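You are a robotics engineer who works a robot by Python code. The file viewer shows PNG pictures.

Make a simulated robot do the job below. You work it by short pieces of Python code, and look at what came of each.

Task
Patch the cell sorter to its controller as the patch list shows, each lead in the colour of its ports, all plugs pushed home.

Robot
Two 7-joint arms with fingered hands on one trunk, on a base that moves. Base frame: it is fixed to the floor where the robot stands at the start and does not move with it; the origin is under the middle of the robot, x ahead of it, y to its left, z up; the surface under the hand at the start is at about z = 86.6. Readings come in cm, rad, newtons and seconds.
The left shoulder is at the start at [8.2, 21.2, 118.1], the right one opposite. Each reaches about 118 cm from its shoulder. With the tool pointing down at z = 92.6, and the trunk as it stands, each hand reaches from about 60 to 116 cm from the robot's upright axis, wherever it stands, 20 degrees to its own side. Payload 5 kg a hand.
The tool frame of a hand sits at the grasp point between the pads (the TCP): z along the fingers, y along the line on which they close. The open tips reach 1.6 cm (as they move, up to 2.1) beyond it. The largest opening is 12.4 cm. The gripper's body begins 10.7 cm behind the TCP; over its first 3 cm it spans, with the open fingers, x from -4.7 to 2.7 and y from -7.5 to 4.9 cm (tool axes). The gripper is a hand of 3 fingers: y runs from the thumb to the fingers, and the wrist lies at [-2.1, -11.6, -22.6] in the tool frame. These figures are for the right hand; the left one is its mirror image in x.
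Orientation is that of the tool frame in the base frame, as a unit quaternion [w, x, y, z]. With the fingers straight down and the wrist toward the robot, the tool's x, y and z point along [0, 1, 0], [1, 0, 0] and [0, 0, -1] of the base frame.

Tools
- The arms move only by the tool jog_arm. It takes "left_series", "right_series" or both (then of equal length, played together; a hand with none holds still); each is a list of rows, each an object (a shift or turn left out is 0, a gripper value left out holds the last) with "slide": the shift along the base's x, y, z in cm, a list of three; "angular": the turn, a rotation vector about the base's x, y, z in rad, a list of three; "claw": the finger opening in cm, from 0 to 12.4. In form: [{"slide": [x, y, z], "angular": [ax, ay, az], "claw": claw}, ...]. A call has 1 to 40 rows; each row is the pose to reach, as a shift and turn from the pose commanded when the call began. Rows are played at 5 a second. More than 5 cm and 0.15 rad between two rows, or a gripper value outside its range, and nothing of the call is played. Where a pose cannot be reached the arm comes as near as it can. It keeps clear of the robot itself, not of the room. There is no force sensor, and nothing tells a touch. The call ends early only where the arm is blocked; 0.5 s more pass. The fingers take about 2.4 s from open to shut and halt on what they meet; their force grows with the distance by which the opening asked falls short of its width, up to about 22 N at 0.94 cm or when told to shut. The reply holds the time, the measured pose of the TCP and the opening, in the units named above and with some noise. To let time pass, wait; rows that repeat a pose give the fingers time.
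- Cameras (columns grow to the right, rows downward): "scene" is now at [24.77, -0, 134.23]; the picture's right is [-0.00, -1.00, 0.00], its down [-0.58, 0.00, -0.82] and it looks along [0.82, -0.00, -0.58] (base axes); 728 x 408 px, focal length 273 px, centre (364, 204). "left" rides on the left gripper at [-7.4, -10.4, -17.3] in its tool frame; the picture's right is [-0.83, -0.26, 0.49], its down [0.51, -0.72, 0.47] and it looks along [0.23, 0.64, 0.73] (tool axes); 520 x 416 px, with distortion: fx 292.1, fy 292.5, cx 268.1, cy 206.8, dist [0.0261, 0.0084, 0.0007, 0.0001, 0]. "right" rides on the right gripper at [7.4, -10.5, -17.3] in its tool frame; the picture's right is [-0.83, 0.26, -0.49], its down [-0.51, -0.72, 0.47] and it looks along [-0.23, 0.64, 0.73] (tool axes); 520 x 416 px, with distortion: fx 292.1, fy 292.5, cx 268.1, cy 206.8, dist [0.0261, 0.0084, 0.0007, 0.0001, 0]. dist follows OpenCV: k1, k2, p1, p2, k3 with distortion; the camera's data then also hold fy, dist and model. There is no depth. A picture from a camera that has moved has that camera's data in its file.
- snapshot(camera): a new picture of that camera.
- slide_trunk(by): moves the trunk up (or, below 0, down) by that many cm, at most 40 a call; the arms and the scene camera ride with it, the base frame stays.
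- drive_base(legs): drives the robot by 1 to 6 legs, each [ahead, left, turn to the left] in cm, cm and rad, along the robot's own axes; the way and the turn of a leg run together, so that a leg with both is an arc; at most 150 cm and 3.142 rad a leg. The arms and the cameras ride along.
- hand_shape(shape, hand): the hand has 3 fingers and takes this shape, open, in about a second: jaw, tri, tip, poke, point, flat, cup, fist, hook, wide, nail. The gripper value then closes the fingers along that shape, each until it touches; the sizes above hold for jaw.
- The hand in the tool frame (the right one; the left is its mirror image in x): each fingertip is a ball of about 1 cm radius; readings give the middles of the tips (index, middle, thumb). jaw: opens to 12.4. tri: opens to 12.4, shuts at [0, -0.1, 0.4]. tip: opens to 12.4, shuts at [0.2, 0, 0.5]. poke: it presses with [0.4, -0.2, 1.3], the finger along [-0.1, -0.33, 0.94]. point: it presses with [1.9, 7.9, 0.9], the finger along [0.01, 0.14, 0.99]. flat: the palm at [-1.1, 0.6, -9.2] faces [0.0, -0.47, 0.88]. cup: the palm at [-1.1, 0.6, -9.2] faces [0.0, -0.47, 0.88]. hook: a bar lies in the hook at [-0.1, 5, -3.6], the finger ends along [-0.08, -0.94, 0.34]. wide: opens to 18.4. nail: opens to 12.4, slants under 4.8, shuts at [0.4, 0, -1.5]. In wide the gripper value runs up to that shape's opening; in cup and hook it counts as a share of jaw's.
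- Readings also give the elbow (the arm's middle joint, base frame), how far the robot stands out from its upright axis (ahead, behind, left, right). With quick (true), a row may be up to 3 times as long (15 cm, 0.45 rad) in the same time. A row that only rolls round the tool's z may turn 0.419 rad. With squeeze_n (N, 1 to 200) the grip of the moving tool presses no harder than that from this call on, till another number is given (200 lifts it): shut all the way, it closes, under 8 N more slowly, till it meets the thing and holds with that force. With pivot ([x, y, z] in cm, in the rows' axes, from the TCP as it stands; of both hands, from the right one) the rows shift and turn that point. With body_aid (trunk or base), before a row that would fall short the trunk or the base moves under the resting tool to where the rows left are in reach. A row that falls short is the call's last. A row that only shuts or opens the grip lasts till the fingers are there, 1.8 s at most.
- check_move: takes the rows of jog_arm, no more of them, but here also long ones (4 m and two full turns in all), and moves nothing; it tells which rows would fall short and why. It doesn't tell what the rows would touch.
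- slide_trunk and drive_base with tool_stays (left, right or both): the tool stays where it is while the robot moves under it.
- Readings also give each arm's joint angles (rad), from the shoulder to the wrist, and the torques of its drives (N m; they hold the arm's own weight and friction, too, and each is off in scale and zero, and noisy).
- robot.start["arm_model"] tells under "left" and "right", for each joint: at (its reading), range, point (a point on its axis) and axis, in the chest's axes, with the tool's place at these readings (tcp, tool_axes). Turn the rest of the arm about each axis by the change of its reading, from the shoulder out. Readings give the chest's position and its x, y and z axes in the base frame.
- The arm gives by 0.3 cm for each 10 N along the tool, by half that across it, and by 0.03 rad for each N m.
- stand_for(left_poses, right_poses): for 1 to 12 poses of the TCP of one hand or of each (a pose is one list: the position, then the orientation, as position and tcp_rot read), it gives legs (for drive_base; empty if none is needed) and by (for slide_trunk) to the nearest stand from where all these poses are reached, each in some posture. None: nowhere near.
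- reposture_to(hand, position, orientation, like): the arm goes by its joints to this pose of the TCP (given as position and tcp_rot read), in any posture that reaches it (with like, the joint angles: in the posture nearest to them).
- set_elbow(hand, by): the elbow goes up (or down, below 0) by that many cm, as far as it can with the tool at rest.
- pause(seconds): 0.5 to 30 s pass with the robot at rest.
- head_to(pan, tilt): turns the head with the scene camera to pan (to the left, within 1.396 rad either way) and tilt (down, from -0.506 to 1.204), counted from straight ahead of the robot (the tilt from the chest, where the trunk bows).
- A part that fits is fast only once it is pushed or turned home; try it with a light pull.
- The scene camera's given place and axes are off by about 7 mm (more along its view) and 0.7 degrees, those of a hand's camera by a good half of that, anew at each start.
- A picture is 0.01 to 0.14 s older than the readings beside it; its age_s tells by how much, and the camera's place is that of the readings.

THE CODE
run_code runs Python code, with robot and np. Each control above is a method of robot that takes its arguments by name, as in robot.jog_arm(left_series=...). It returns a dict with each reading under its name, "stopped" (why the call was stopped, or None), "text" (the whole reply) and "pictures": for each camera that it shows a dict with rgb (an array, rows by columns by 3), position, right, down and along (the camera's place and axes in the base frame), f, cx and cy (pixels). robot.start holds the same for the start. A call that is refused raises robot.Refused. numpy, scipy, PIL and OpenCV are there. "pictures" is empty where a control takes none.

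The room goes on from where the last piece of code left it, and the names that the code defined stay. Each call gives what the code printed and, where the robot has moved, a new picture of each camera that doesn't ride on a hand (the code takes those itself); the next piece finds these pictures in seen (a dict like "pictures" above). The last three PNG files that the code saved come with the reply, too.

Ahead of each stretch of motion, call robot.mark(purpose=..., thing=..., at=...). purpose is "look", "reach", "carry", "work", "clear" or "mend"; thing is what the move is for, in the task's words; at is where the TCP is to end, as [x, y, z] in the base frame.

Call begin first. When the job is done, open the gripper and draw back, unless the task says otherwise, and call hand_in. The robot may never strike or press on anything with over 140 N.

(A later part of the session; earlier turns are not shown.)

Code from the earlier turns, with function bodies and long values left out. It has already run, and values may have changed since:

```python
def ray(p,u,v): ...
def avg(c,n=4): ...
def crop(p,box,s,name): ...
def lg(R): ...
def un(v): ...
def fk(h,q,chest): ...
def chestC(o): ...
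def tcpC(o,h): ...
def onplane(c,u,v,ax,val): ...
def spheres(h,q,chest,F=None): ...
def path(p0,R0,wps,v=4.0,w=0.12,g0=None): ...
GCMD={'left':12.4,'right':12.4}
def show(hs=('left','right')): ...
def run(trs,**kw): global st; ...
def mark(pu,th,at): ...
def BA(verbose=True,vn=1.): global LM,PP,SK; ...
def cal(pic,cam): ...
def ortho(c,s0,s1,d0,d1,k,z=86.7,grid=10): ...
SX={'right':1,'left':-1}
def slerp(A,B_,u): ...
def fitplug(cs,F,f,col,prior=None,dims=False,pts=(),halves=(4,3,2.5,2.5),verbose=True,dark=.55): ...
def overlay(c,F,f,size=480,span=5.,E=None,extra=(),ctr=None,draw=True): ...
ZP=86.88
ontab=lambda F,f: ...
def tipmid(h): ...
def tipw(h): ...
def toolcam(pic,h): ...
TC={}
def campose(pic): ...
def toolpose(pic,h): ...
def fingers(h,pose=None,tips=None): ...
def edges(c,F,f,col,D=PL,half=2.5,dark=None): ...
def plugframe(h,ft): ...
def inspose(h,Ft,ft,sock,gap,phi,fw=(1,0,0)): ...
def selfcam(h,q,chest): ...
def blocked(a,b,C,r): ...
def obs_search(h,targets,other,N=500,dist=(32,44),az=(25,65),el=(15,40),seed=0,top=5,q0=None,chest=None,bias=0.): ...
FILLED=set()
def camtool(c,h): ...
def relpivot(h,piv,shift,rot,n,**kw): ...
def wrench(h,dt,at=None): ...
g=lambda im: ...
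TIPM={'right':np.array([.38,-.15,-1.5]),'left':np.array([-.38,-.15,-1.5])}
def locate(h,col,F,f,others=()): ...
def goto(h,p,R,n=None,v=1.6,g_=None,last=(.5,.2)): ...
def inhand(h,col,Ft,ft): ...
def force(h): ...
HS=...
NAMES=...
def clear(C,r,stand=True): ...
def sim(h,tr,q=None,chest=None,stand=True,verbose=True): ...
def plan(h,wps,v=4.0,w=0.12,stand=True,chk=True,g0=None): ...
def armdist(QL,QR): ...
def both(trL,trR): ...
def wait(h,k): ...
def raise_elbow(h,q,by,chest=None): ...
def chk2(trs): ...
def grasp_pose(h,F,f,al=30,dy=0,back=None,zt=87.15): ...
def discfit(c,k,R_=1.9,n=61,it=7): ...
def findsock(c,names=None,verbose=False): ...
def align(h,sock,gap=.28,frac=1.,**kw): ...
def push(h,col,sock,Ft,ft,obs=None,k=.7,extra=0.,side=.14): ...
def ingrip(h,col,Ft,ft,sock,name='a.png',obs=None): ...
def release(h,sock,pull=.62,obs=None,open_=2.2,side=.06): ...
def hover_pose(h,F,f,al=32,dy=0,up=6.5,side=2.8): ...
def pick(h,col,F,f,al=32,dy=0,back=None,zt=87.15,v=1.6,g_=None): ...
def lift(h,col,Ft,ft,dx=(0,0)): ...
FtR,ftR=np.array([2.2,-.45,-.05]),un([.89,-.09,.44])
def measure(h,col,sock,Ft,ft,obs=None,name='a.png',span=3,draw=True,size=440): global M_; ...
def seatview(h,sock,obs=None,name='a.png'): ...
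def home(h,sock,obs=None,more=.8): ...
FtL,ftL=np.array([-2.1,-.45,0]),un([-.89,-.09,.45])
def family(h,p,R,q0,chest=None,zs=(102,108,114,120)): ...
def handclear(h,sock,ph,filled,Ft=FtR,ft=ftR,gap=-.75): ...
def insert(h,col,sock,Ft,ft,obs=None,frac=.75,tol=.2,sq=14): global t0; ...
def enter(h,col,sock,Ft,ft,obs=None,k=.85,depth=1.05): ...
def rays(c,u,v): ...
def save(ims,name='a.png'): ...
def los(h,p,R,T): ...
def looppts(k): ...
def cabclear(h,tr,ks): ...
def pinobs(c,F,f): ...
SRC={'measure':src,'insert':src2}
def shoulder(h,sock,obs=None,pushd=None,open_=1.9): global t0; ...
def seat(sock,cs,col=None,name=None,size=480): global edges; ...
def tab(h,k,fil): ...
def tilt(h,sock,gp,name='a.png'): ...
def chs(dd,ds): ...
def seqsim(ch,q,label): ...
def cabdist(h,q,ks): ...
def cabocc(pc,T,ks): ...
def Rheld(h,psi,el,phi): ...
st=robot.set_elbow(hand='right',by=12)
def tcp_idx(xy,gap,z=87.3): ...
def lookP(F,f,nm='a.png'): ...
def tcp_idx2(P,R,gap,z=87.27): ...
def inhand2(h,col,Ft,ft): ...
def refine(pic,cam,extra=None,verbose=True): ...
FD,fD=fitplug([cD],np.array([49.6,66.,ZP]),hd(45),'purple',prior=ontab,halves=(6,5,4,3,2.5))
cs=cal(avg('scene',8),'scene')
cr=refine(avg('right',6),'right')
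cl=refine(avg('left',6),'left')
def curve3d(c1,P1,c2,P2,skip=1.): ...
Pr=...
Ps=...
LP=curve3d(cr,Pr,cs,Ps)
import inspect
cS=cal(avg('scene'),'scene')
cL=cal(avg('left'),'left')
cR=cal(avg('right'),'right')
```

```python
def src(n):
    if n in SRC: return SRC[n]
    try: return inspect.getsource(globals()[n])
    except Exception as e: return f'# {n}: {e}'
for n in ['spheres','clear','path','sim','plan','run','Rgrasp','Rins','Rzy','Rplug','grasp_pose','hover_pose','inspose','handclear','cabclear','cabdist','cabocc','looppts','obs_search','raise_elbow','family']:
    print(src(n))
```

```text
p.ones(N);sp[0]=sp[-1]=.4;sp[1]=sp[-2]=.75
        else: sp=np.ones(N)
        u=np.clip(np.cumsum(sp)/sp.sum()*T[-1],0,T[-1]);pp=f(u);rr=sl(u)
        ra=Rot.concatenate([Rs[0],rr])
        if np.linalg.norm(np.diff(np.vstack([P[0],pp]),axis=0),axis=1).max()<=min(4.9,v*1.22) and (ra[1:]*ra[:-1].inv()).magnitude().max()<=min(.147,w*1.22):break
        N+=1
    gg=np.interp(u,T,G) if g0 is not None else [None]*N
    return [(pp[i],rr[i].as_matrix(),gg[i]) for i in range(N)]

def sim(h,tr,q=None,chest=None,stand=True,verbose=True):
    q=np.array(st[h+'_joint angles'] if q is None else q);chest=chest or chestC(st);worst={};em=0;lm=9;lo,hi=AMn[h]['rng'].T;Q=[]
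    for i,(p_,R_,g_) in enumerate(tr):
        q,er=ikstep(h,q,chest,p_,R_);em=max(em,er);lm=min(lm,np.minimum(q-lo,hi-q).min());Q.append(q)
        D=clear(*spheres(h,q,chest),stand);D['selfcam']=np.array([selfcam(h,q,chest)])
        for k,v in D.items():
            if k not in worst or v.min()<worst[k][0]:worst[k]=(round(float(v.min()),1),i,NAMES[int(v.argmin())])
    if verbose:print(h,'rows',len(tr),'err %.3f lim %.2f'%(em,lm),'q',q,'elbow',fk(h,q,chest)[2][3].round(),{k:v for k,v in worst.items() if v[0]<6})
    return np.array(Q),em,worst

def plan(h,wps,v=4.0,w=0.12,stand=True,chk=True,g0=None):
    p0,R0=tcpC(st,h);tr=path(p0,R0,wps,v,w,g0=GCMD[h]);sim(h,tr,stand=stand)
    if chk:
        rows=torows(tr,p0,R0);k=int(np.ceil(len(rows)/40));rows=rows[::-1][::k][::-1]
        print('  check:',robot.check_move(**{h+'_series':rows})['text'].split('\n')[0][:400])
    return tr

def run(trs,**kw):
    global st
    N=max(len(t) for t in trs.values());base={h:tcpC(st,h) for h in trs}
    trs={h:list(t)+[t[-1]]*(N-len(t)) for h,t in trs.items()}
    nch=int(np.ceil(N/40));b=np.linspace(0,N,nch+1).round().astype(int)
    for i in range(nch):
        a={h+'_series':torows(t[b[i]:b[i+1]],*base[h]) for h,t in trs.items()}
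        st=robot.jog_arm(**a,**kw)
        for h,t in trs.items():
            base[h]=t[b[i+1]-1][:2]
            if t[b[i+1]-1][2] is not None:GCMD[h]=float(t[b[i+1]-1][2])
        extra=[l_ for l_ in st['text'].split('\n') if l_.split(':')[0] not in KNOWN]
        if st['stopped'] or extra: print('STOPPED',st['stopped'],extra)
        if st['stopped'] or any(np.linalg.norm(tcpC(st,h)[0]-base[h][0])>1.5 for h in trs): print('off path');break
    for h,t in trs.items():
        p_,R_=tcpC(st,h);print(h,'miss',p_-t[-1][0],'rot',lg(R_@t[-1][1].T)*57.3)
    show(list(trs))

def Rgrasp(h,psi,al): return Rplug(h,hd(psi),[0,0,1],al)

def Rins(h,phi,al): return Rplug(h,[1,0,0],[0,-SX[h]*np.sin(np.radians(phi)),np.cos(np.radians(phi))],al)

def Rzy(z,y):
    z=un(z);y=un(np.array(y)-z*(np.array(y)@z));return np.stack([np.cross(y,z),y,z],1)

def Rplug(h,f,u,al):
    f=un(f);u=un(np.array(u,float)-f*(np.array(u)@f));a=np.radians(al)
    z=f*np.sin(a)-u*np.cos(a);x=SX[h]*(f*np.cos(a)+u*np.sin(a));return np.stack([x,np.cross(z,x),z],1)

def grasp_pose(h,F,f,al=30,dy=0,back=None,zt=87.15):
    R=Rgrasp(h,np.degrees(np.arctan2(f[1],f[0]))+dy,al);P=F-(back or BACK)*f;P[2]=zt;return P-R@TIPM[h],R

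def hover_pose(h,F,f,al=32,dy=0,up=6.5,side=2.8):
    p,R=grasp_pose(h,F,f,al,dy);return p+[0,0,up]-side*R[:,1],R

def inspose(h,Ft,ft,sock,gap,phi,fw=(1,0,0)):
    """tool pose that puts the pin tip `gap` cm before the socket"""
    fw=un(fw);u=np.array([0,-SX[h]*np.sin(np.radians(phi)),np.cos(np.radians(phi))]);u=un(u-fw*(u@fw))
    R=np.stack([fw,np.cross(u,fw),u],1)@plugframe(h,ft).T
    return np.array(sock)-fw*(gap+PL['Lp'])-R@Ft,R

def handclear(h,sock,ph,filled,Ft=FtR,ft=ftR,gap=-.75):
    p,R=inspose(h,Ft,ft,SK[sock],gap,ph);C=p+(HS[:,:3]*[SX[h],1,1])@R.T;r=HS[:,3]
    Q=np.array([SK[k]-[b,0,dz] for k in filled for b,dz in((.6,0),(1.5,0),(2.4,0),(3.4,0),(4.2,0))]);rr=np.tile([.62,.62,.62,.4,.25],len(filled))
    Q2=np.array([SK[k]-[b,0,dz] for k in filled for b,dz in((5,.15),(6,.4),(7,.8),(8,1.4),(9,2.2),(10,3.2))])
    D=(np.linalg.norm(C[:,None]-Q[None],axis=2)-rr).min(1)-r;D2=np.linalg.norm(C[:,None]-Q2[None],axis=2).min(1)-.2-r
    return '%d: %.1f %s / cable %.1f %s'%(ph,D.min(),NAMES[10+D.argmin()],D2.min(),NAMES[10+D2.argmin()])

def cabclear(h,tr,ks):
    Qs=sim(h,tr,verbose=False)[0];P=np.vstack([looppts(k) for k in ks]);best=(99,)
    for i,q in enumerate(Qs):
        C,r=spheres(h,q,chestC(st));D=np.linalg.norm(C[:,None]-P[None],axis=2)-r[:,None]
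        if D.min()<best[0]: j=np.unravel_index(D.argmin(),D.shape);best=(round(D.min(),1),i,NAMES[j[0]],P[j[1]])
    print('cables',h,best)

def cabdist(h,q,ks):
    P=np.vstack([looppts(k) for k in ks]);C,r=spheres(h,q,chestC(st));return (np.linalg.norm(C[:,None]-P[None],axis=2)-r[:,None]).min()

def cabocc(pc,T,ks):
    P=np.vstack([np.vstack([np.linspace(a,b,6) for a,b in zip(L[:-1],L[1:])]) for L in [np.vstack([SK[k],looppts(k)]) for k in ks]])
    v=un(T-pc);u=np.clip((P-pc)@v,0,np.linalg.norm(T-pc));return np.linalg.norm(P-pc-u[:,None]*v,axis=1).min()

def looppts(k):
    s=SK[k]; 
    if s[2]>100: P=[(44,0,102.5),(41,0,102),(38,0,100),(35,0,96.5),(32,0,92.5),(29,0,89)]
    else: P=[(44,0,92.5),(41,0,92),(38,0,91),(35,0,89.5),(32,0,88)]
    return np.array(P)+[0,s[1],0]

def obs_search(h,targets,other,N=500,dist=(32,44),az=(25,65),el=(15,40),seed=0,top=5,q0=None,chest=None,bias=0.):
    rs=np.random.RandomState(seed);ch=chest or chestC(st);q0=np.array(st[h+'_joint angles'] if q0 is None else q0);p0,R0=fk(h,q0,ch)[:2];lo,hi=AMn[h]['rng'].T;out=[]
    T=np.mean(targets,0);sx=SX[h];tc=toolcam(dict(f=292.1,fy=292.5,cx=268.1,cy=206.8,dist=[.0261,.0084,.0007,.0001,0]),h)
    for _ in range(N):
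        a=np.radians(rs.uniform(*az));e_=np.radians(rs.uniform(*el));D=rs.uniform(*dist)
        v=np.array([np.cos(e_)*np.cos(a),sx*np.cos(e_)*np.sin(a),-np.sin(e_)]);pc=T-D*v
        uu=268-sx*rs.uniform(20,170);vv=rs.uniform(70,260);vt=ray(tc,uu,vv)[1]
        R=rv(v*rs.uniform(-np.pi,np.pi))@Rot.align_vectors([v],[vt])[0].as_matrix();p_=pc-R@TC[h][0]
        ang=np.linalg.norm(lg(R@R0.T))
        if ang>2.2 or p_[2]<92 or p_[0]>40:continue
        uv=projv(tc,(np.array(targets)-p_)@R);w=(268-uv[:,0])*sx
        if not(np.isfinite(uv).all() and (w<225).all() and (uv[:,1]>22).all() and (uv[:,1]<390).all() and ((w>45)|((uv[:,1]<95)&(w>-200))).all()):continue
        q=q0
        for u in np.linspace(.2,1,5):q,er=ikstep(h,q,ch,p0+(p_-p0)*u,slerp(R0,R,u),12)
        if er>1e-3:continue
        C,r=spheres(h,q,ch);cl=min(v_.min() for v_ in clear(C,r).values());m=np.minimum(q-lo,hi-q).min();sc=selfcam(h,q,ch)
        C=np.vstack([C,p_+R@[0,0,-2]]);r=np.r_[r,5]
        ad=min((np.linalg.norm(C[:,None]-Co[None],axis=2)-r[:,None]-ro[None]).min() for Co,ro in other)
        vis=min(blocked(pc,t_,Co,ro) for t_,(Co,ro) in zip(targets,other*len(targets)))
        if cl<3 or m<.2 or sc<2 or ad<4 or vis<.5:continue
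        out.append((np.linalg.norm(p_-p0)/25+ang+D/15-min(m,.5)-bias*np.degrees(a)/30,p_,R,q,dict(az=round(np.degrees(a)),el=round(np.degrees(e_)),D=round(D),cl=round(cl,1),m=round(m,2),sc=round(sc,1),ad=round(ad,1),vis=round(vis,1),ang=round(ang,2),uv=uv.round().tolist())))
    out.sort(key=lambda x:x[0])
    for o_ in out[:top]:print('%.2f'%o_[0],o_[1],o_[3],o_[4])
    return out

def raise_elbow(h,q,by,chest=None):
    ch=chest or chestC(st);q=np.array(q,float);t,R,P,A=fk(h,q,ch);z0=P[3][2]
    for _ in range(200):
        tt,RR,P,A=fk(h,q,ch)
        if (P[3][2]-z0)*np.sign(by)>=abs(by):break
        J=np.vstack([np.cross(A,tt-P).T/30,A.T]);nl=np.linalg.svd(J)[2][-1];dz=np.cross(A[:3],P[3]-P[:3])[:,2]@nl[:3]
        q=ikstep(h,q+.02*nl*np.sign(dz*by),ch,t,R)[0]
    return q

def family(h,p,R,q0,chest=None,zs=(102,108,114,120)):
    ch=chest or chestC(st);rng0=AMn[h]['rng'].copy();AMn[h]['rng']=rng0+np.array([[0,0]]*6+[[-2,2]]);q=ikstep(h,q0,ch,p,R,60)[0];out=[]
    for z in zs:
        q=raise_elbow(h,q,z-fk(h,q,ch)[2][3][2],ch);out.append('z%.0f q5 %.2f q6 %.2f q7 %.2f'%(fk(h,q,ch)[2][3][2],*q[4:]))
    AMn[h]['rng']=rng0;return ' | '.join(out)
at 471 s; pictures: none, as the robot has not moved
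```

```python
LPd=np.vstack([np.linspace(a,b,4) for a,b in zip(LP[:-1,:3],LP[1:,:3])])
def loopclear(h,sock,ph,Ft,ft,gaps=(3.5,2,1,0,-.75,-1.32),P=None):
    P=LPd if P is None else P
    out=[]
    for gp in gaps:
        p,R=inspose(h,Ft,ft,SK[sock],gp,ph)
        if gp<-1: p=p-[1.1,0,0]
        C=p+(HS[:,:3]*[SX[h],1,1])@R.T;r=HS[:,3]
        T=np.array([TIPM[h]+[0,1.55,0],TIPM[h]+[0,0,0],TIPM[h]-[0,1.55,0]]);C2,r2=fingers(h,(p,R),T)
        C=np.vstack([C,C2]);r=np.r_[r,r2];nm=NAMES[10:]+['f%d'%i for i in range(10)]
        D=np.linalg.norm(C[:,None]-P[None],axis=2)-r[:,None]-.2;j=np.unravel_index(D.argmin(),D.shape)
        out.append('%.1f:%.1f %s'%(gp,D.min(),nm[j[0]]))
    return ' | '.join(out)
print(FtR,ftR,FtL,ftL)
for h,sock,phs in(('right','JIG',(35,48,58)),('right','JIG',(15,)),('left','JIG',(15,)),('left','START',(15,30,48)),('right','START',(15,)),('right','X3',(45,55,65)),('left','X3',(70,)),('left','X5',(45,55))):
    for ph in phs:
        Ft_,ft_=(FtR,ftR) if h=='right' else (FtL,ftL)
        print(h,sock,ph,loopclear(h,sock,ph,Ft_,ft_),'||',handclear(h,sock,ph,FILLED,Ft_,ft_))
for k in('JIG','START','X3'):
    print(k,'perp',np.linalg.norm(LPd[:,1:]-SK[k][1:],axis=1).min())
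```

```text
[ 2.2  -0.45 -0.05] [ 0.89 -0.09  0.44] [-2.1  -0.45  0.  ] [-0.89 -0.09  0.45]
right JIG 35 3.5:3.5 mPIP | 2.0:2.7 tIP | 1.0:1.9 iDIP | 0.0:0.9 iDIP | -0.8:0.1 iDIP | -1.3:0.7 iDIP || 35: 2.6 tMCP / cable 2.3 thbase
right JIG 48 3.5:2.5 mPIP | 2.0:2.3 tIP | 1.0:1.4 tIP | 0.0:0.6 tIP | -0.8:0.1 tIP | -1.3:0.4 tIP || 48: 3.9 tMCP / cable 3.7 tMCP
right JIG 58 3.5:1.7 mPIP | 2.0:2.0 mPIP | 1.0:1.2 tIP | 0.0:0.3 tIP | -0.8:-0.4 tIP | -1.3:0.1 tIP || 58: 3.8 iMCP / cable 3.7 iMCP
right JIG 15 3.5:3.1 tIP | 2.0:2.3 thbase | 1.0:1.3 thbase | 0.0:0.4 thbase | -0.8:-0.3 thbase | -1.3:0.2 thbase || 15: 0.4 thbase / cable -0.8 thbase
left JIG 15 3.5:1.3 iDIP | 2.0:1.4 iDIP | 1.0:1.3 f5 | 0.0:0.3 f5 | -0.8:-0.5 f5 | -1.3:0.0 f5 || 15: 0.8 iMCP / cable -0.7 mMCP
left START 15 3.5:4.0 f0 | 2.0:2.6 f0 | 1.0:1.7 f0 | 0.0:0.8 f0 | -0.8:0.2 iDIP | -1.3:0.6 f0 || 15: 2.3 tIP / cable 3.2 tIP
left START 30 3.5:3.4 mPIP | 2.0:2.5 f0 | 1.0:1.6 f0 | 0.0:0.6 f0 | -0.8:-0.0 f2 | -1.3:0.5 f2 || 30: 3.6 tIP / cable 3.4 iMCP
left START 48 3.5:2.1 mPIP | 2.0:2.5 mPIP | 1.0:1.5 f0 | 0.0:0.6 f0 | -0.8:-0.1 f2 | -1.3:0.4 f0 || 48: 4.0 palm2 / cable 1.9 palm2
right START 15 3.5:3.9 f1 | 2.0:2.5 tIP | 1.0:1.6 tIP | 0.0:0.7 tIP | -0.8:0.2 tIP | -1.3:0.6 tIP || 15: 1.0 iDIP / cable 1.4 mPIP
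right X3 45 3.5:4.2 f1 | 2.0:3.6 f1 | 1.0:3.3 f1 | 0.0:3.2 f1 | -0.8:3.2 f1 | -1.3:3.2 f1 || 45: 3.8 tIP / cable 4.6 tIP
right X3 55 3.5:4.4 f1 | 2.0:3.8 f1 | 1.0:3.5 f1 | 0.0:3.4 f1 | -0.8:3.5 f1 | -1.3:3.4 f1 || 55: 4.5 tIP / cable 5.3 tIP
right X3 65 3.5:4.6 f1 | 2.0:4.1 f1 | 1.0:3.8 f1 | 0.0:3.5 f0 | -0.8:3.4 f0 | -1.3:3.5 f0 || 65: 5.2 tIP / cable 5.9 tIP
left X3 70 3.5:3.0 iDIP | 2.0:1.7 iDIP | 1.0:0.9 iDIP | 0.0:0.0 iDIP | -0.8:-0.6 iDIP | -1.3:-0.2 iDIP || 70: 0.8 iMCP / cable 0.2 iMCP
left X5 45 3.5:8.7 iPIP | 2.0:8.0 iPIP | 1.0:7.6 iPIP | 0.0:7.3 iPIP | -0.8:7.1 iPIP | -1.3:7.3 iPIP || 45: 3.9 tIP / cable 4.6 tIP
left X5 55 3.5:8.2 iMCP | 2.0:7.4 iMCP | 1.0:6.9 iMCP | 0.0:6.5 iMCP | -0.8:6.2 iMCP | -1.3:6.4 iMCP || 55: 4.6 tIP / cable 5.3 tIP
JIG perp 2.8902920877696374
START perp 2.3035212725058196
X3 perp 4.081954175693958
at 471 s; pictures: none, as the robot has not moved
```

```python
print(FD,fD)
FD,fD=fitplug([cS],FD,fD,'purple',prior=ontab,halves=(4,3,2.5))
print(FD,fD,np.degrees(np.arctan2(fD[1],fD[0])))
im=overlay(cS,FD,fD,span=8); save([g(im)],'a.png')
im=ortho(cS,30,165,-2,60,8,86.5,True); save([im],'b.png')
h='right'
hov,Rr=hover_pose(h,FD,fD)
print(hov,Rr.T)
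p_,R_=tcpC(st,h)
trR=plan(h,[(np.array([24,108,114.]),slerp(R_,Rr,.15),2.4),(np.array([30,80,108.]),slerp(R_,Rr,.7)),(hov,Rr)])
pg,Rg_=grasp_pose(h,FD,fD,32)
Q=sim(h,trR,verbose=False)[0]
sim(h,[(pg,Rg_,0)],q=Q[-1])
```

```text
[49.68 66.22 86.88] [ 0.72  0.7  -0.  ]
F [49.6  66.18 86.88] psi 45.8 el -0.0 sd [0.08 0.07 0.02] [3.19 0.57] n [30] off [0.03] rms 0.34 
[49.6  66.18 86.88] [ 0.7   0.72 -0.  ] 45.76839326436372
[46.43 66.72 92.18] [[ 0.59  0.61  0.53]
 [ 0.72 -0.7   0.  ]
 [ 0.37  0.38 -0.85]]
right rows 18 err 0.000 lim 0.39 q [ 2.29  0.96 -1.99  1.59 -2.24  0.77 -1.2 ] elbow [ -9.  45. 122.] {'stand': (4.4, 17, 'elb')}
  check: every row is in reach
right rows 1 err 0.000 lim 0.56 q [ 2.19  0.92 -2.01  1.48 -2.29  0.66 -1.17] elbow [ -8.  47. 119.] {'table': (0.6, 0, 'tIP'), 'stand': (3.0, 0, 'elb')}
at 471 s; pictures: scene, a.png, b.png
```

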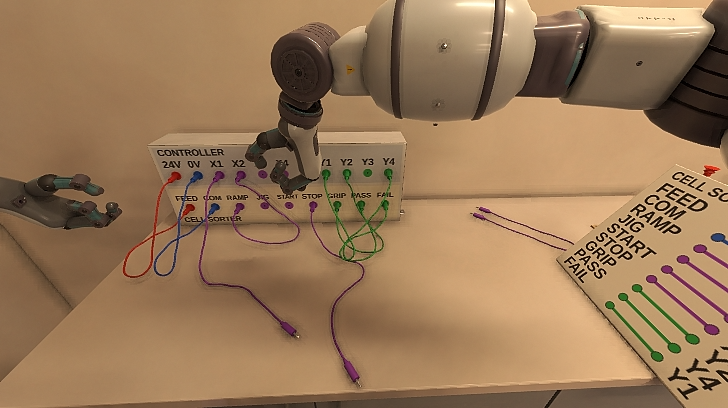

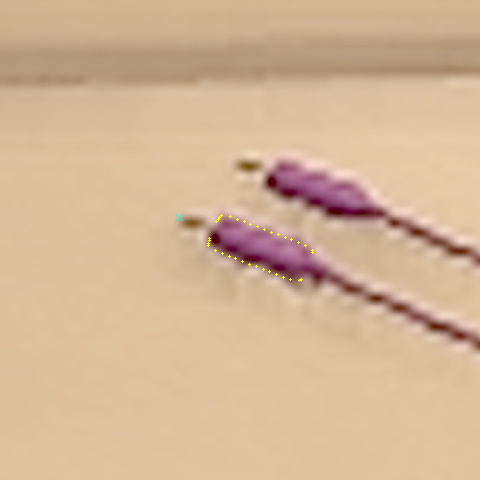

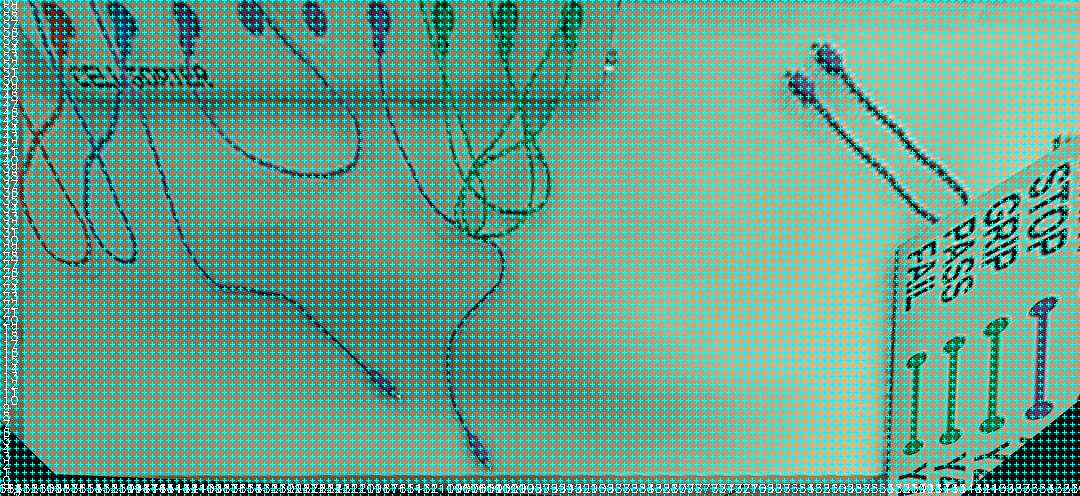

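```python
for i in range(0,18,2): print(i,trR[i][0],fk(h,Q[i],chestC(st))[2][3].round(), round(clear(*spheres(h,Q[i],chestC(st)))['stand'].min(),1))
cabclear(h,trR,['Y1','Y2','Y4','STOP'])
mark('reach','purple lead for JIG-X5',pg)
trA=path(p_,R_,[(np.array([24,108,114.]),slerp(R_,Rr,.15),2.4),(np.array([31,80,107.]),slerp(R_,Rr,.72))],4,.12,GCMD[h])
sim(h,trA)
run({'right':trA})
print('stand clearance',clear(*spheres(h,np.array(st['right_joint angles']),chestC(st)))['stand'].min())
tr=plan(h,[(hov,Rr)]);Q=sim(h,tr,verbose=False)[0];sim(h,[(pg,Rg_,0)],q=Q[-1])
```

```text
0 [ 28.01 120.32 111.72] [  4.  66. 133.] 27.0
2 [ 24.89 113.31 113.52] [  1.  60. 134.] 23.2
4 [ 24.09 105.1  113.91] [ -3.  55. 134.] 19.2
6 [ 25.23  96.08 112.76] [ -8.  49. 133.] 15.3
8 [ 27.32  87.29 110.67] [-12.  46. 131.] 12.3
10 [ 29.92  80.18 108.08] [-15.  43. 128.] 10.7
12 [ 33.65  74.78 104.44] [-16.  42. 126.] 9.3
14 [39.19 70.24 99.11] [-14.  43. 125.] 7.0
16 [45.01 67.25 93.53] [-10.  45. 123.] 4.7
cables right (np.float64(13.2), 0, 'iDIP', array([ 38.  , 111.48, 100.  ]))
right rows 12 err 0.000 lim 0.38 q [ 2.54  1.04 -1.89  2.02 -1.91  1.18 -0.96] elbow [-14.  43. 128.] {}
right miss [-0.07  0.16 -0.04] rot [-0.11 -0.28 -0.02]
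right p [ 30.93  80.16 106.96] z [ 0.29  0.52 -0.8 ] x [0.74 0.41 0.54] gap 2.51 q [ 2.54  1.04 -1.89  2.03 -1.92  1.18 -0.95] elb [-14.13  43.74 128.2 ]
stand clearance 10.452316257856761
right rows 7 err 0.000 lim 0.45 q [ 2.3   0.96 -2.    1.59 -2.24  0.76 -1.19] elbow [ -9.  46. 122.] {'stand': (4.6, 6, 'elb')}
  check: every row is in reach
right rows 1 err 0.000 lim 0.55 q [ 2.2   0.92 -2.02  1.48 -2.29  0.66 -1.17] elbow [ -8.  47. 119.] {'table': (0.6, 0, 'tIP'), 'stand': (3.2, 0, 'elb')}
at 474 s; pictures: scene
```

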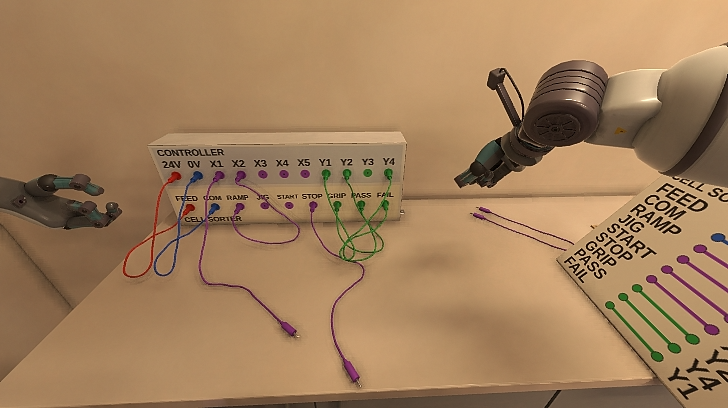

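```python
cR0=cal(avg('right'),'right');crop(cR0,(0,0,520,416),2,'b.png')
run({'right':tr})
FD,fD,i0=locate(h,'purple',FD,fD)
save([g(i0)],'a.png')
cR1=cal(avg('right'),'right');crop(cR1,(0,0,520,416),2,'c.png')
pg,Rg_=grasp_pose(h,FD,fD,32);sim(h,[(pg,Rg_,0)])
```

```text
right miss [-0.02 -0.08 -0.06] rot [-0.11 -0.06  0.06]
right p [46.41 66.64 92.12] z [ 0.37  0.38 -0.85] x [0.59 0.61 0.53] gap 2.51 q [ 2.31  0.96 -2.02  1.6  -2.24  0.76 -1.19] elb [ -9.48  45.31 122.3 ]
F [49.86 66.13 86.88] psi 45.6 el -0.0 sd [0.02 0.02 0.02] [0.76 0.57] n [23] off [0.05] rms 0.23 
right rows 1 err 0.000 lim 0.53 q [ 2.21  0.91 -2.03  1.47 -2.29  0.65 -1.16] elbow [ -7.  47. 119.] {'table': (0.6, 0, 'tIP'), 'stand': (3.2, 0, 'elb')}
at 476 s; pictures: scene, b.png, a.png, c.png
```

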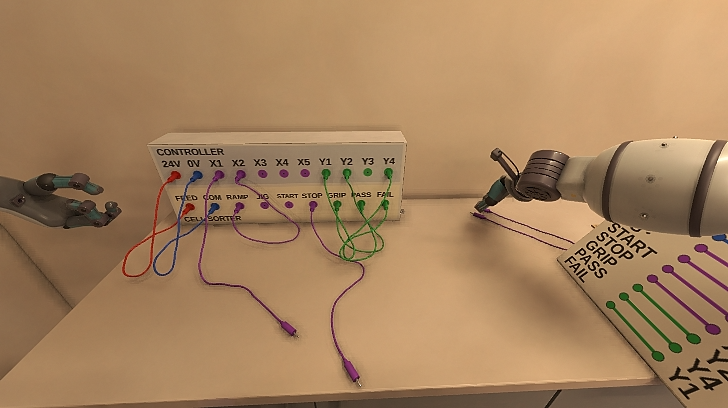

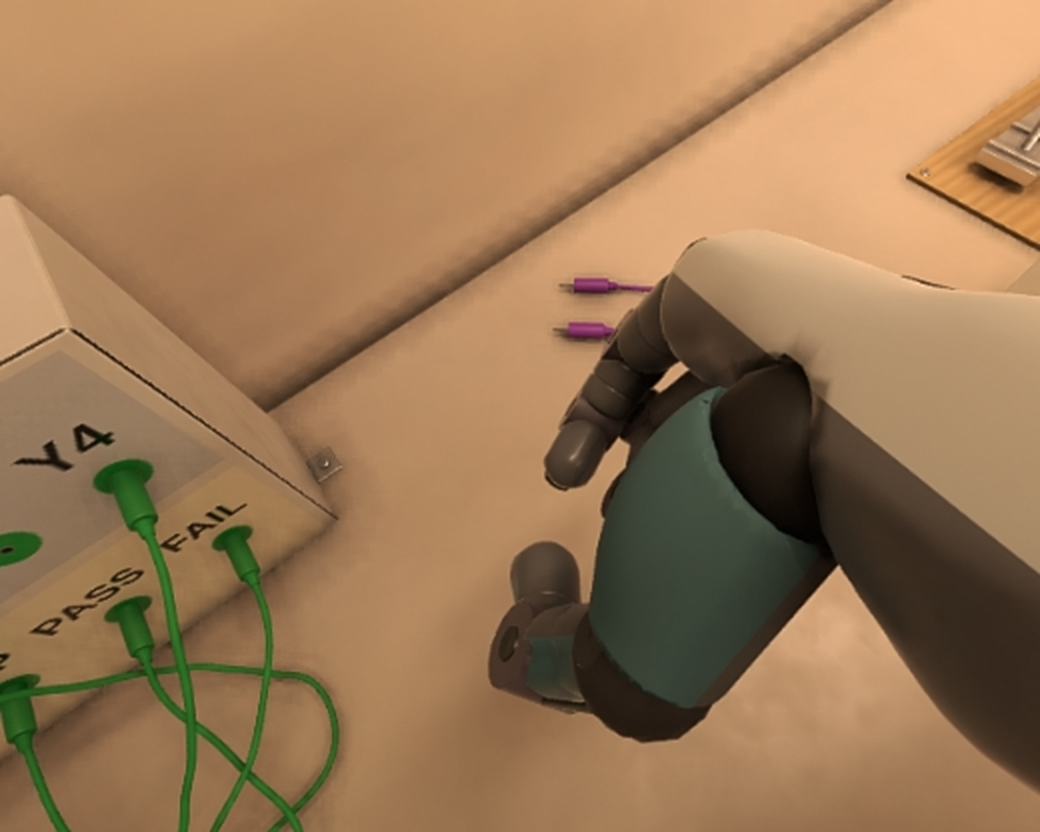

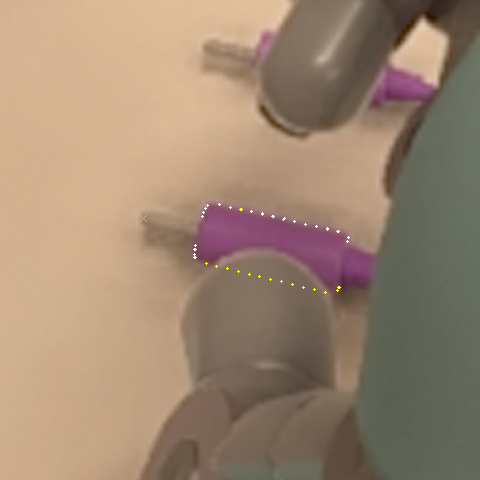

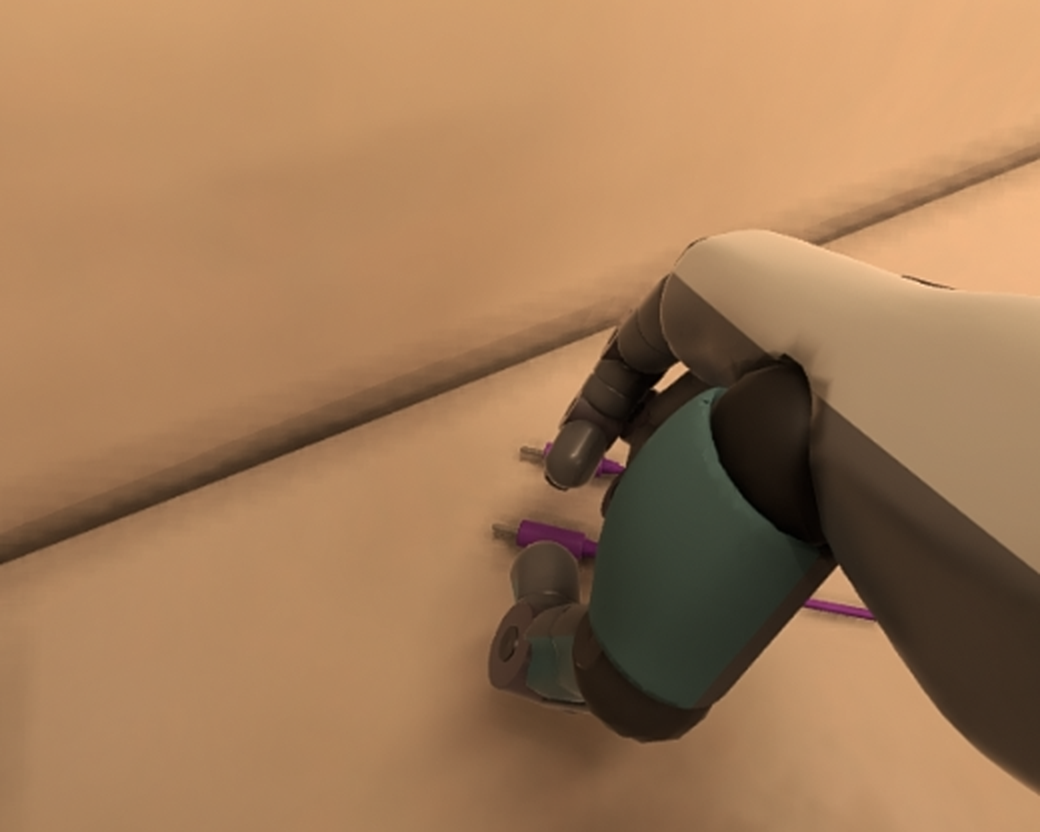

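```python
P2=onplane(cR1,543/2,453/2,2,ZP);print('twin face',P2,'lateral',np.cross(fD,P2-FD)[2],'along',(P2-FD)@fD)
Ft,ft,i1=pick(h,'purple',FD,fD)
save([g(i1)],'a.png')
print('stand clearance',clear(*spheres(h,np.array(st['right_joint angles']),chestC(st)))['stand'].min())
```

```text
twin face [53.37 62.9  86.88] lateral -4.7726521658927155 along 0.14322628499446424
right rows 3 err 0.000 lim 0.54 q [ 2.21  0.92 -2.03  1.47 -2.29  0.66 -1.16] elbow [ -7.  47. 119.] {'table': (0.6, 2, 'tIP'), 'stand': (3.2, 2, 'elb')}
moved [ 2.34 -1.99 -5.9 ] asked [ 2.23 -1.95 -6.57] rot [-0.46 -0.8  -0.15] gap 2.43  
tips off [0.05 0.03 0.64] [[0.51, 2.08, -1.52], [-1.32, -0.45, -5.76], [0.3, -2.29, -1.69]]
gap 0.7 [[0.51, 1.08, -1.49], [-1.33, -0.56, -5.94], [0.32, -1.58, -1.69]] None
F [49.69 66.36 86.88] psi 46.6 el -0.2 sd [0.02 0.01 0.02] [0.63 0.58] n [25] off [-0.52] rms 0.76 
in tool [ 2.3  -0.36 -0.01] [ 0.85 -0.02  0.53] back 2.42
stand clearance 3.273284053099987
at 479 s; pictures: scene, a.png
```

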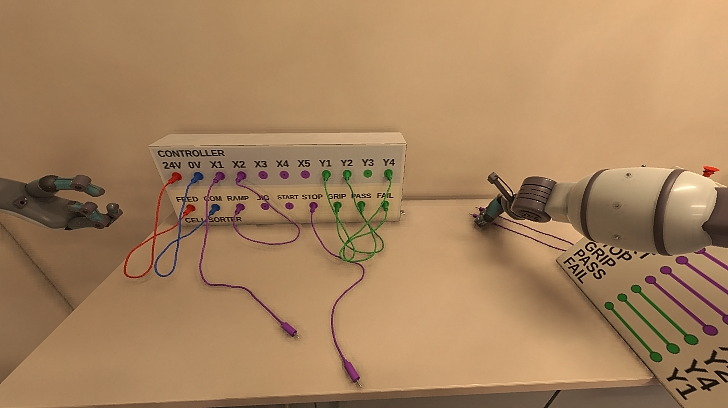

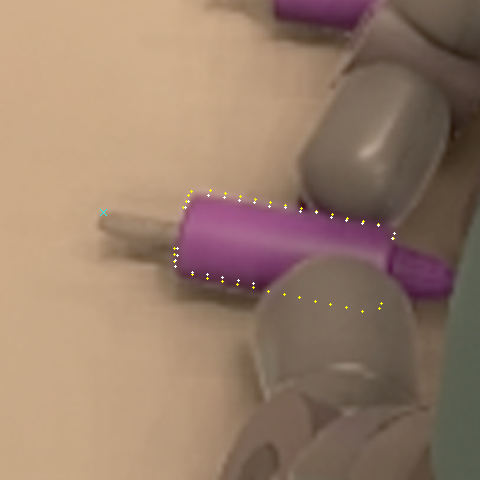

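```python
mark('carry','purple plug to JIG',SK['JIG']-[4,0,0])
Ft,ft,i2=lift(h,'purple',Ft,ft)
save([g(i2)],'a.png')
crop(cal(avg('right'),'right'),(180,150,400,340),4,'b.png')
```

```text
moved [-0.06  0.05  3.79] asked [0 0 4] rot [0. 0. 0.] gap 0.66  
in hand [ 2.23 -0.41  0.09] [ 0.85 -0.05  0.53] back 2.42 n 27 gap 0.66
at 481 s; pictures: scene, a.png, b.png
```

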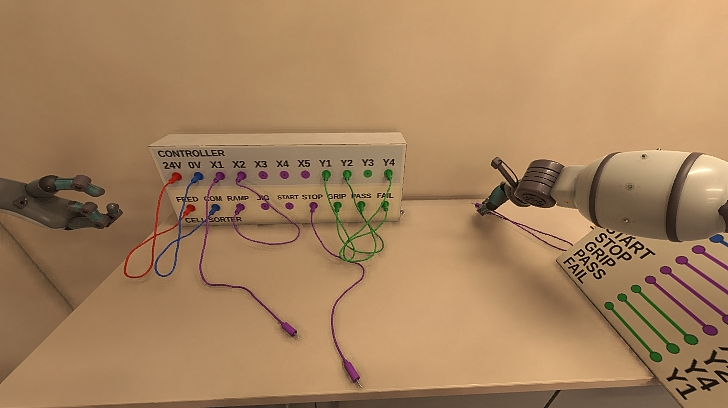

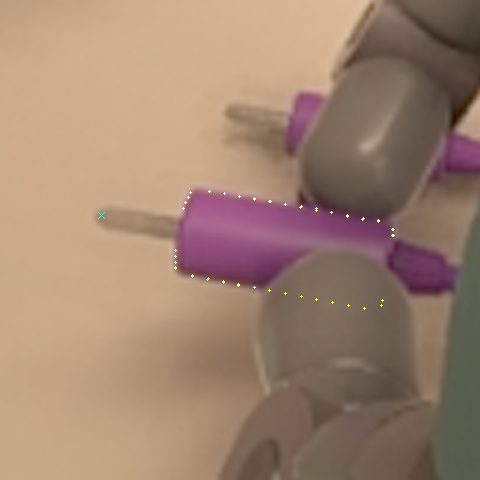

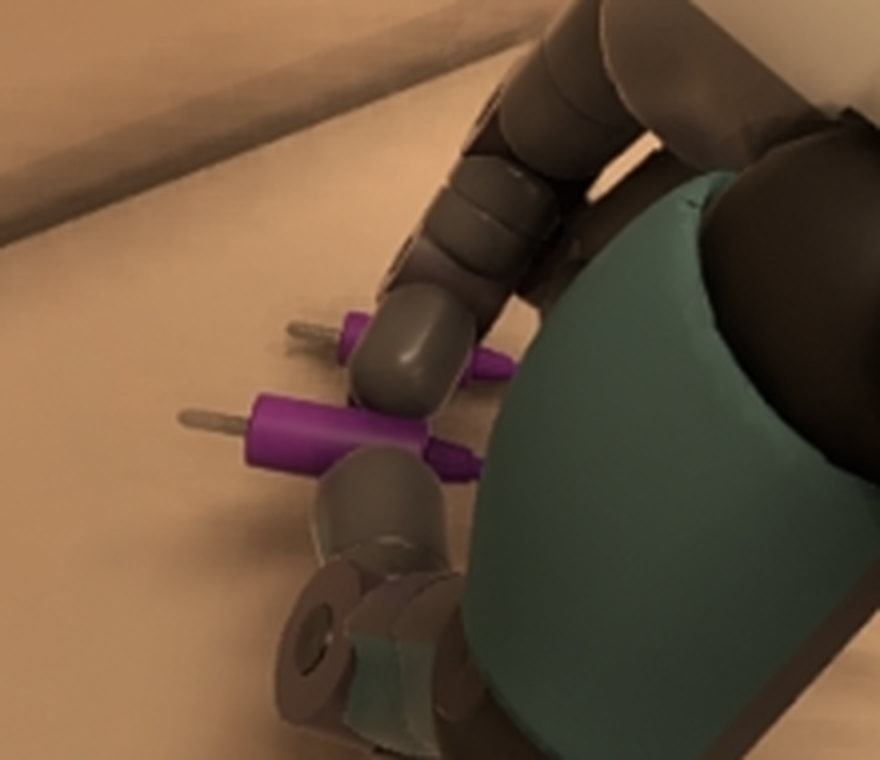

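```python
KS=['24V','0V','FEED','COM','X1'];KG=['Y1','Y2','Y4','GRIP','PASS','FAIL']
for ph in(40,48,55): print(ph,loopclear(h,'JIG',ph,Ft,ft),handclear(h,'JIG',ph,FILLED,Ft,ft))
pi_,Ri=inspose(h,Ft,ft,SK['JIG'],1.0,45)
p_,R_=tcpC(st,h)
wps=[(np.array([40,70,100.]),slerp(R_,Ri,.12)),(np.array([23,90,106.]),slerp(R_,Ri,.45)),(np.array([20,112,105.]),slerp(R_,Ri,.8)),(np.array([28,127,99.]),Ri),(pi_-[3.5,0,-.3],Ri),(pi_,Ri)]
trR=plan(h,wps,v=3.6);QR=sim(h,trR,verbose=False)[0]
cabclear(h,trR,KG+['STOP']);cabclear(h,trR,KS)
pe,Re=inspose(h,Ft,ft,SK['JIG'],-.75,45);sim(h,[(pe,Re,0)],q=QR[-1])
# cable of lead C from X1, as it lies
out=obs_search('left',[SK['JIG']-[1,0,0]],[spheres('right',QR[-1],chestC(st))],N=2500,az=(20,70),el=(10,45),dist=(28,42),top=0)
def occP(pc,T,P):
    v=un(T-pc);u=np.clip((P-pc)@v,0,np.linalg.norm(T-pc));return np.linalg.norm(P-pc-u[:,None]*v,axis=1).min()
k=0
for o in out:
    pc=o[1]+o[2]@TC['left'][0];cd=cabdist('left',o[3],KS);oc=cabocc(pc,SK['JIG']-[1,0,0],KS+['RAMP']);ol=occP(pc,SK['JIG']-[1,0,0],LPd)
    if cd>3 and oc>1.3 and o[4]['ad']>5 and o[4]['vis']>.8:
        print('%.2f'%o[0],o[1],o[3],'cd %.1f oc %.1f ol %.1f'%(cd,oc,ol),o[4]);k+=1
        if k==1:best=o
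        if k>7:break
print(len(out))
```

```text
40 3.5:2.6 mPIP | 2.0:2.9 mPIP | 1.0:2.0 iDIP | 0.0:1.0 iDIP | -0.8:0.3 iDIP | -1.3:0.8 iDIP 40: 3.4 tMCP / cable 2.8 tMCP
48 3.5:2.0 mPIP | 2.0:2.3 mPIP | 1.0:1.9 tIP | 0.0:1.1 tIP | -0.8:0.5 tIP | -1.3:0.9 tIP 48: 4.1 tMCP / cable 3.6 tMCP
55 3.5:1.4 mPIP | 2.0:1.8 mPIP | 1.0:1.8 tIP | 0.0:0.9 tIP | -0.8:0.2 tIP | -1.3:0.7 tIP 55: 4.5 tIP / cable 4.2 iMCP
right rows 28 err 0.000 lim 0.25 q [ 2.14 -0.03 -1.74  1.19 -1.85  1.24  0.1 ] elbow [ 10.  87. 119.] {'table': (3.2, 27, 'mPIP'), 'panel': (4.0, 27, 'tIP'), 'stand': (4.2, 0, 'elb'), 'plugs': (4.2, 27, 'tMCP'), 'selfcam': (5.8, 19, 'ua1')}
  check: every row is in reach
cables right (np.float64(5.8), 27, 'iMCP', array([ 41.  , 115.88,  92.  ]))
cables right (np.float64(7.2), 25, 'tIP', array([ 38.  , 139.99, 100.  ]))
right rows 1 err 0.000 lim 0.35 q [ 2.13 -0.05 -1.74  1.12 -1.84  1.23  0.05] elbow [ 10.  88. 119.] {'table': (3.2, 0, 'mPIP'), 'panel': (2.3, 0, 'tIP'), 'plugs': (3.6, 0, 'tMCP')}
2.87 [ 26.48 140.2   98.2 ] [ 0.79  1.14 -0.1   1.75  2.   -1.22  1.98] cd 3.9 oc 1.5 ol 3.0 {'az': 57, 'el': 24, 'D': 38, 'cl': np.float64(5.9), 'm': np.float64(0.76), 'sc': np.float64(12.3), 'ad': np.float64(10.4), 'vis': np.float64(2.0), 'ang': np.float64(0.19), 'uv': [[421.0, 185.0]]}
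2.94 [ 28.44 139.86 100.06] [ 1.04  1.12 -0.27  1.68  1.97 -1.4   2.24] cd 4.6 oc 1.3 ol 3.0 {'az': 62, 'el': 28, 'D': 37, 'cl': np.float64(8.1), 'm': np.float64(0.61), 'sc': np.float64(11.8), 'ad': np.float64(8.7), 'vis': np.float64(2.1), 'ang': np.float64(0.39), 'uv': [[432.0, 209.0]]}
3.09 [ 23.15 137.94  99.3 ] [ 0.63  0.96  0.07  1.75  2.19 -1.2   1.68] cd 4.8 oc 1.4 ol 2.9 {'az': 53, 'el': 18, 'D': 38, 'cl': np.float64(3.3), 'm': np.float64(0.67), 'sc': np.float64(12.3), 'ad': np.float64(9.1), 'vis': np.float64(2.1), 'ang': np.float64(0.34), 'uv': [[397.0, 93.0]]}
3.12 [ 30.82 141.   109.41] [ 1.2   1.06 -0.26  1.55  2.1  -1.51  2.24] cd 7.9 oc 1.5 ol 3.0 {'az': 68, 'el': 35, 'D': 41, 'cl': np.float64(11.4), 'm': np.float64(0.5), 'sc': np.float64(11.6), 'ad': np.float64(6.0), 'vis': np.float64(2.2), 'ang': np.float64(0.38), 'uv': [[372.0, 135.0]]}
3.18 [ 26.83 144.35  99.51] [ 0.96  1.26 -0.23  1.76  1.86 -1.34  2.26] cd 6.3 oc 1.5 ol 3.0 {'az': 59, 'el': 30, 'D': 42, 'cl': np.float64(8.7), 'm': np.float64(0.67), 'sc': np.float64(11.8), 'ad': np.float64(12.5), 'vis': np.float64(1.8), 'ang': np.float64(0.45), 'uv': [[433.0, 260.0]]}
3.21 [ 25.89 146.59  99.81] [ 0.91  1.   -0.1   1.38  2.33 -1.61  1.81] cd 3.9 oc 1.4 ol 1.8 {'az': 68, 'el': 13, 'D': 41, 'cl': np.float64(4.7), 'm': np.float64(0.4), 'sc': np.float64(11.7), 'ad': np.float64(14.9), 'vis': np.float64(3.3), 'ang': np.float64(0.48), 'uv': [[430.0, 139.0]]}
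3.27 [ 23.43 128.63  96.88] [ 0.57  1.   -0.05  2.04  1.79 -0.79  1.9 ] cd 5.3 oc 2.4 ol 3.0 {'az': 34, 'el': 21, 'D': 35, 'cl': np.float64(3.3), 'm': np.float64(0.48), 'sc': np.float64(12.0), 'ad': np.float64(6.3), 'vis': np.float64(0.9), 'ang': np.float64(0.36), 'uv': [[395.0, 76.0]]}
3.47 [ 26.04 138.21  99.14] [ 0.54  1.14  0.03  1.91  2.12 -0.89  2.35] cd 5.7 oc 1.6 ol 2.8 {'az': 50, 'el': 14, 'D': 39, 'cl': np.float64(5.1), 'm': np.float64(0.61), 'sc': np.float64(11.7), 'ad': np.float64(8.6), 'vis': np.float64(2.2), 'ang': np.float64(0.69), 'uv': [[406.0, 199.0]]}
146
at 481 s; pictures: scene
```

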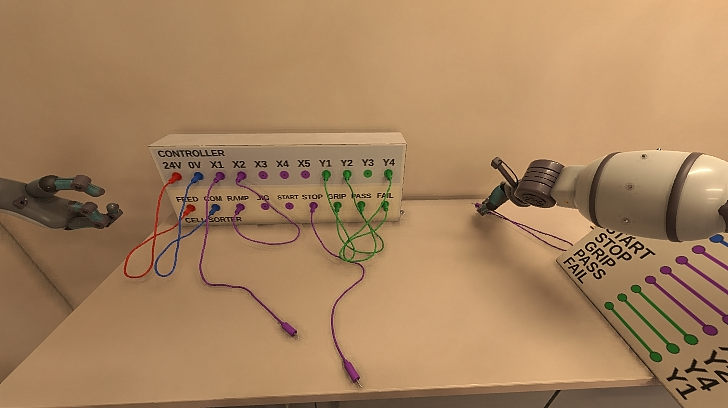

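```python
trL=plan('left',[(best[1],best[2])],v=2.5)
trL=wait('left',len(trR)-len(trL))+trL
both(trL,trR);cabclear('left',trL,KS)
ad=armdist(sim('left',trL,verbose=False)[0],QR)
print(ad)
if (ad[0] if isinstance(ad,tuple) else ad)>4:
    run({'left':trL,'right':trR},squeeze_n=8)
    Ft,ft,i2=inhand(h,'purple',Ft,ft)
    Ft,ft=measure(h,'purple','JIG',Ft,ft)
```

```text
left rows 7 err 0.000 lim 0.43 q [ 0.79  1.13 -0.1   1.75  2.   -1.22  1.98] elbow [-26. 169.  99.] {'table': (5.9, 6, 'iPIP')}
  check: every row is in reach
arms (12.3, 27, 'tIP', 'w1')
cables left (np.float64(3.9), 27, 'iPIP', array([ 29.  , 145.69,  89.  ]))
(12.3, 27, 'tIP', 'w1')
left miss [-0.14 -0.27  0.05] rot [-0.05  0.04 -0.16]
right miss [ 0.01  0.2  -0.08] rot [0.37 0.17 0.06]
left p [ 26.33 139.93  98.25] z [ 0.27 -0.96  0.07] x [-0.95 -0.27 -0.12] gap 2.38 q [ 0.79  1.14 -0.11  1.76  2.   -1.21  1.98] elb [-26.18 169.26  99.29]
right p [ 43.47 130.64  91.47] z [ 0.52  0.59 -0.61] x [ 0.85 -0.4   0.34] gap 0.39 q [ 2.13 -0.03 -1.73  1.19 -1.86  1.25  0.09] elb [  9.96  87.4  118.58]
in hand [ 2.32 -0.37  0.16] [ 0.88 -0.02  0.48] back 2.50 n 27 gap 0.39
socks [5, 4] n [27, 22] pin [3, 5] TIP [-1.03  0.02 -0.03] (body only [-1.03  0.   -0.03] ) dir [-2.91  1.68] in tool [ 2.34 -0.42  0.11] [ 0.88 -0.03  0.47] gap 0.39
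at 487 s; pictures: scene, a.png
```

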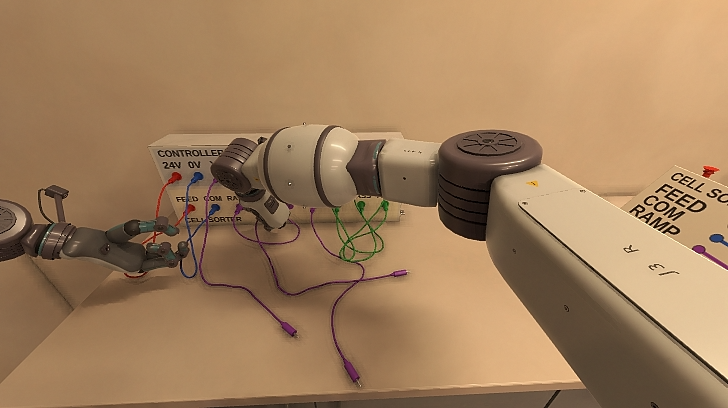

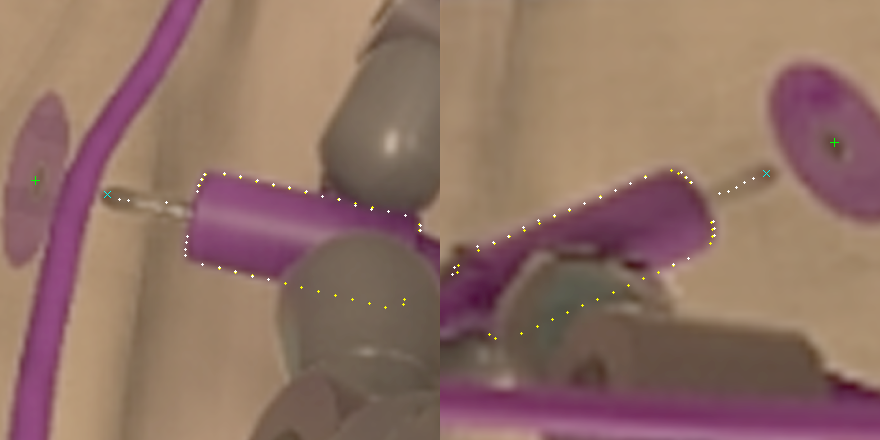

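```python
Ft,ft,ok=insert(h,'purple','JIG',Ft,ft);print(ok)
```

```text
moved [ 0.55 -0.25  0.15] asked [ 0.6  -0.15  0.11] rot [-0.14  1.14  1.77] gap 0.31  
socks [6, 4] n [27, 22] pin [2, 2] TIP [-0.24 -0.04  0.02] (body only [-0.24 -0.08  0.01] ) dir [-0.8   0.68] in tool [ 2.32 -0.4   0.2 ] [ 0.88 -0.04  0.48] gap 0.31
moved [ 1.06 -0.03 -0.05] asked [ 1.29  0.03 -0.02] rot [ 0.09 -0.05 -0.17] gap 0.31  
force [4.15 1.3  0.31] j7 0.04
face [-0.61 -0.03 -0.03] dir [-0.54  0.84] back 2.39 n [24, 16] gap 0.31
gap 1.91 [[0.5, 1.86, -1.37], [-1.29, -0.56, -5.78], [0.24, -2.02, -1.58]] None
regrip shift [-1.28  0.42 -0.14]
moved [-1.34  0.38 -0.35] asked [-1.28  0.42 -0.14] rot [ 0.03 -0.15  0.06] gap 1.64  
gap 0.39 [[0.66, 1.05, -1.51], [-1.29, -0.48, -6.3], [0.35, -1.39, -1.73]] None
moved [ 0.97 -0.18 -0.05] asked [ 1.41 -0.1   0.  ] rot [ 0.02  0.24 -0.29] gap 0.18  
force [12.31  5.48  4.65] j7 0.07
True
at 494 s; pictures: scene, a.png, b.png, c.png
```

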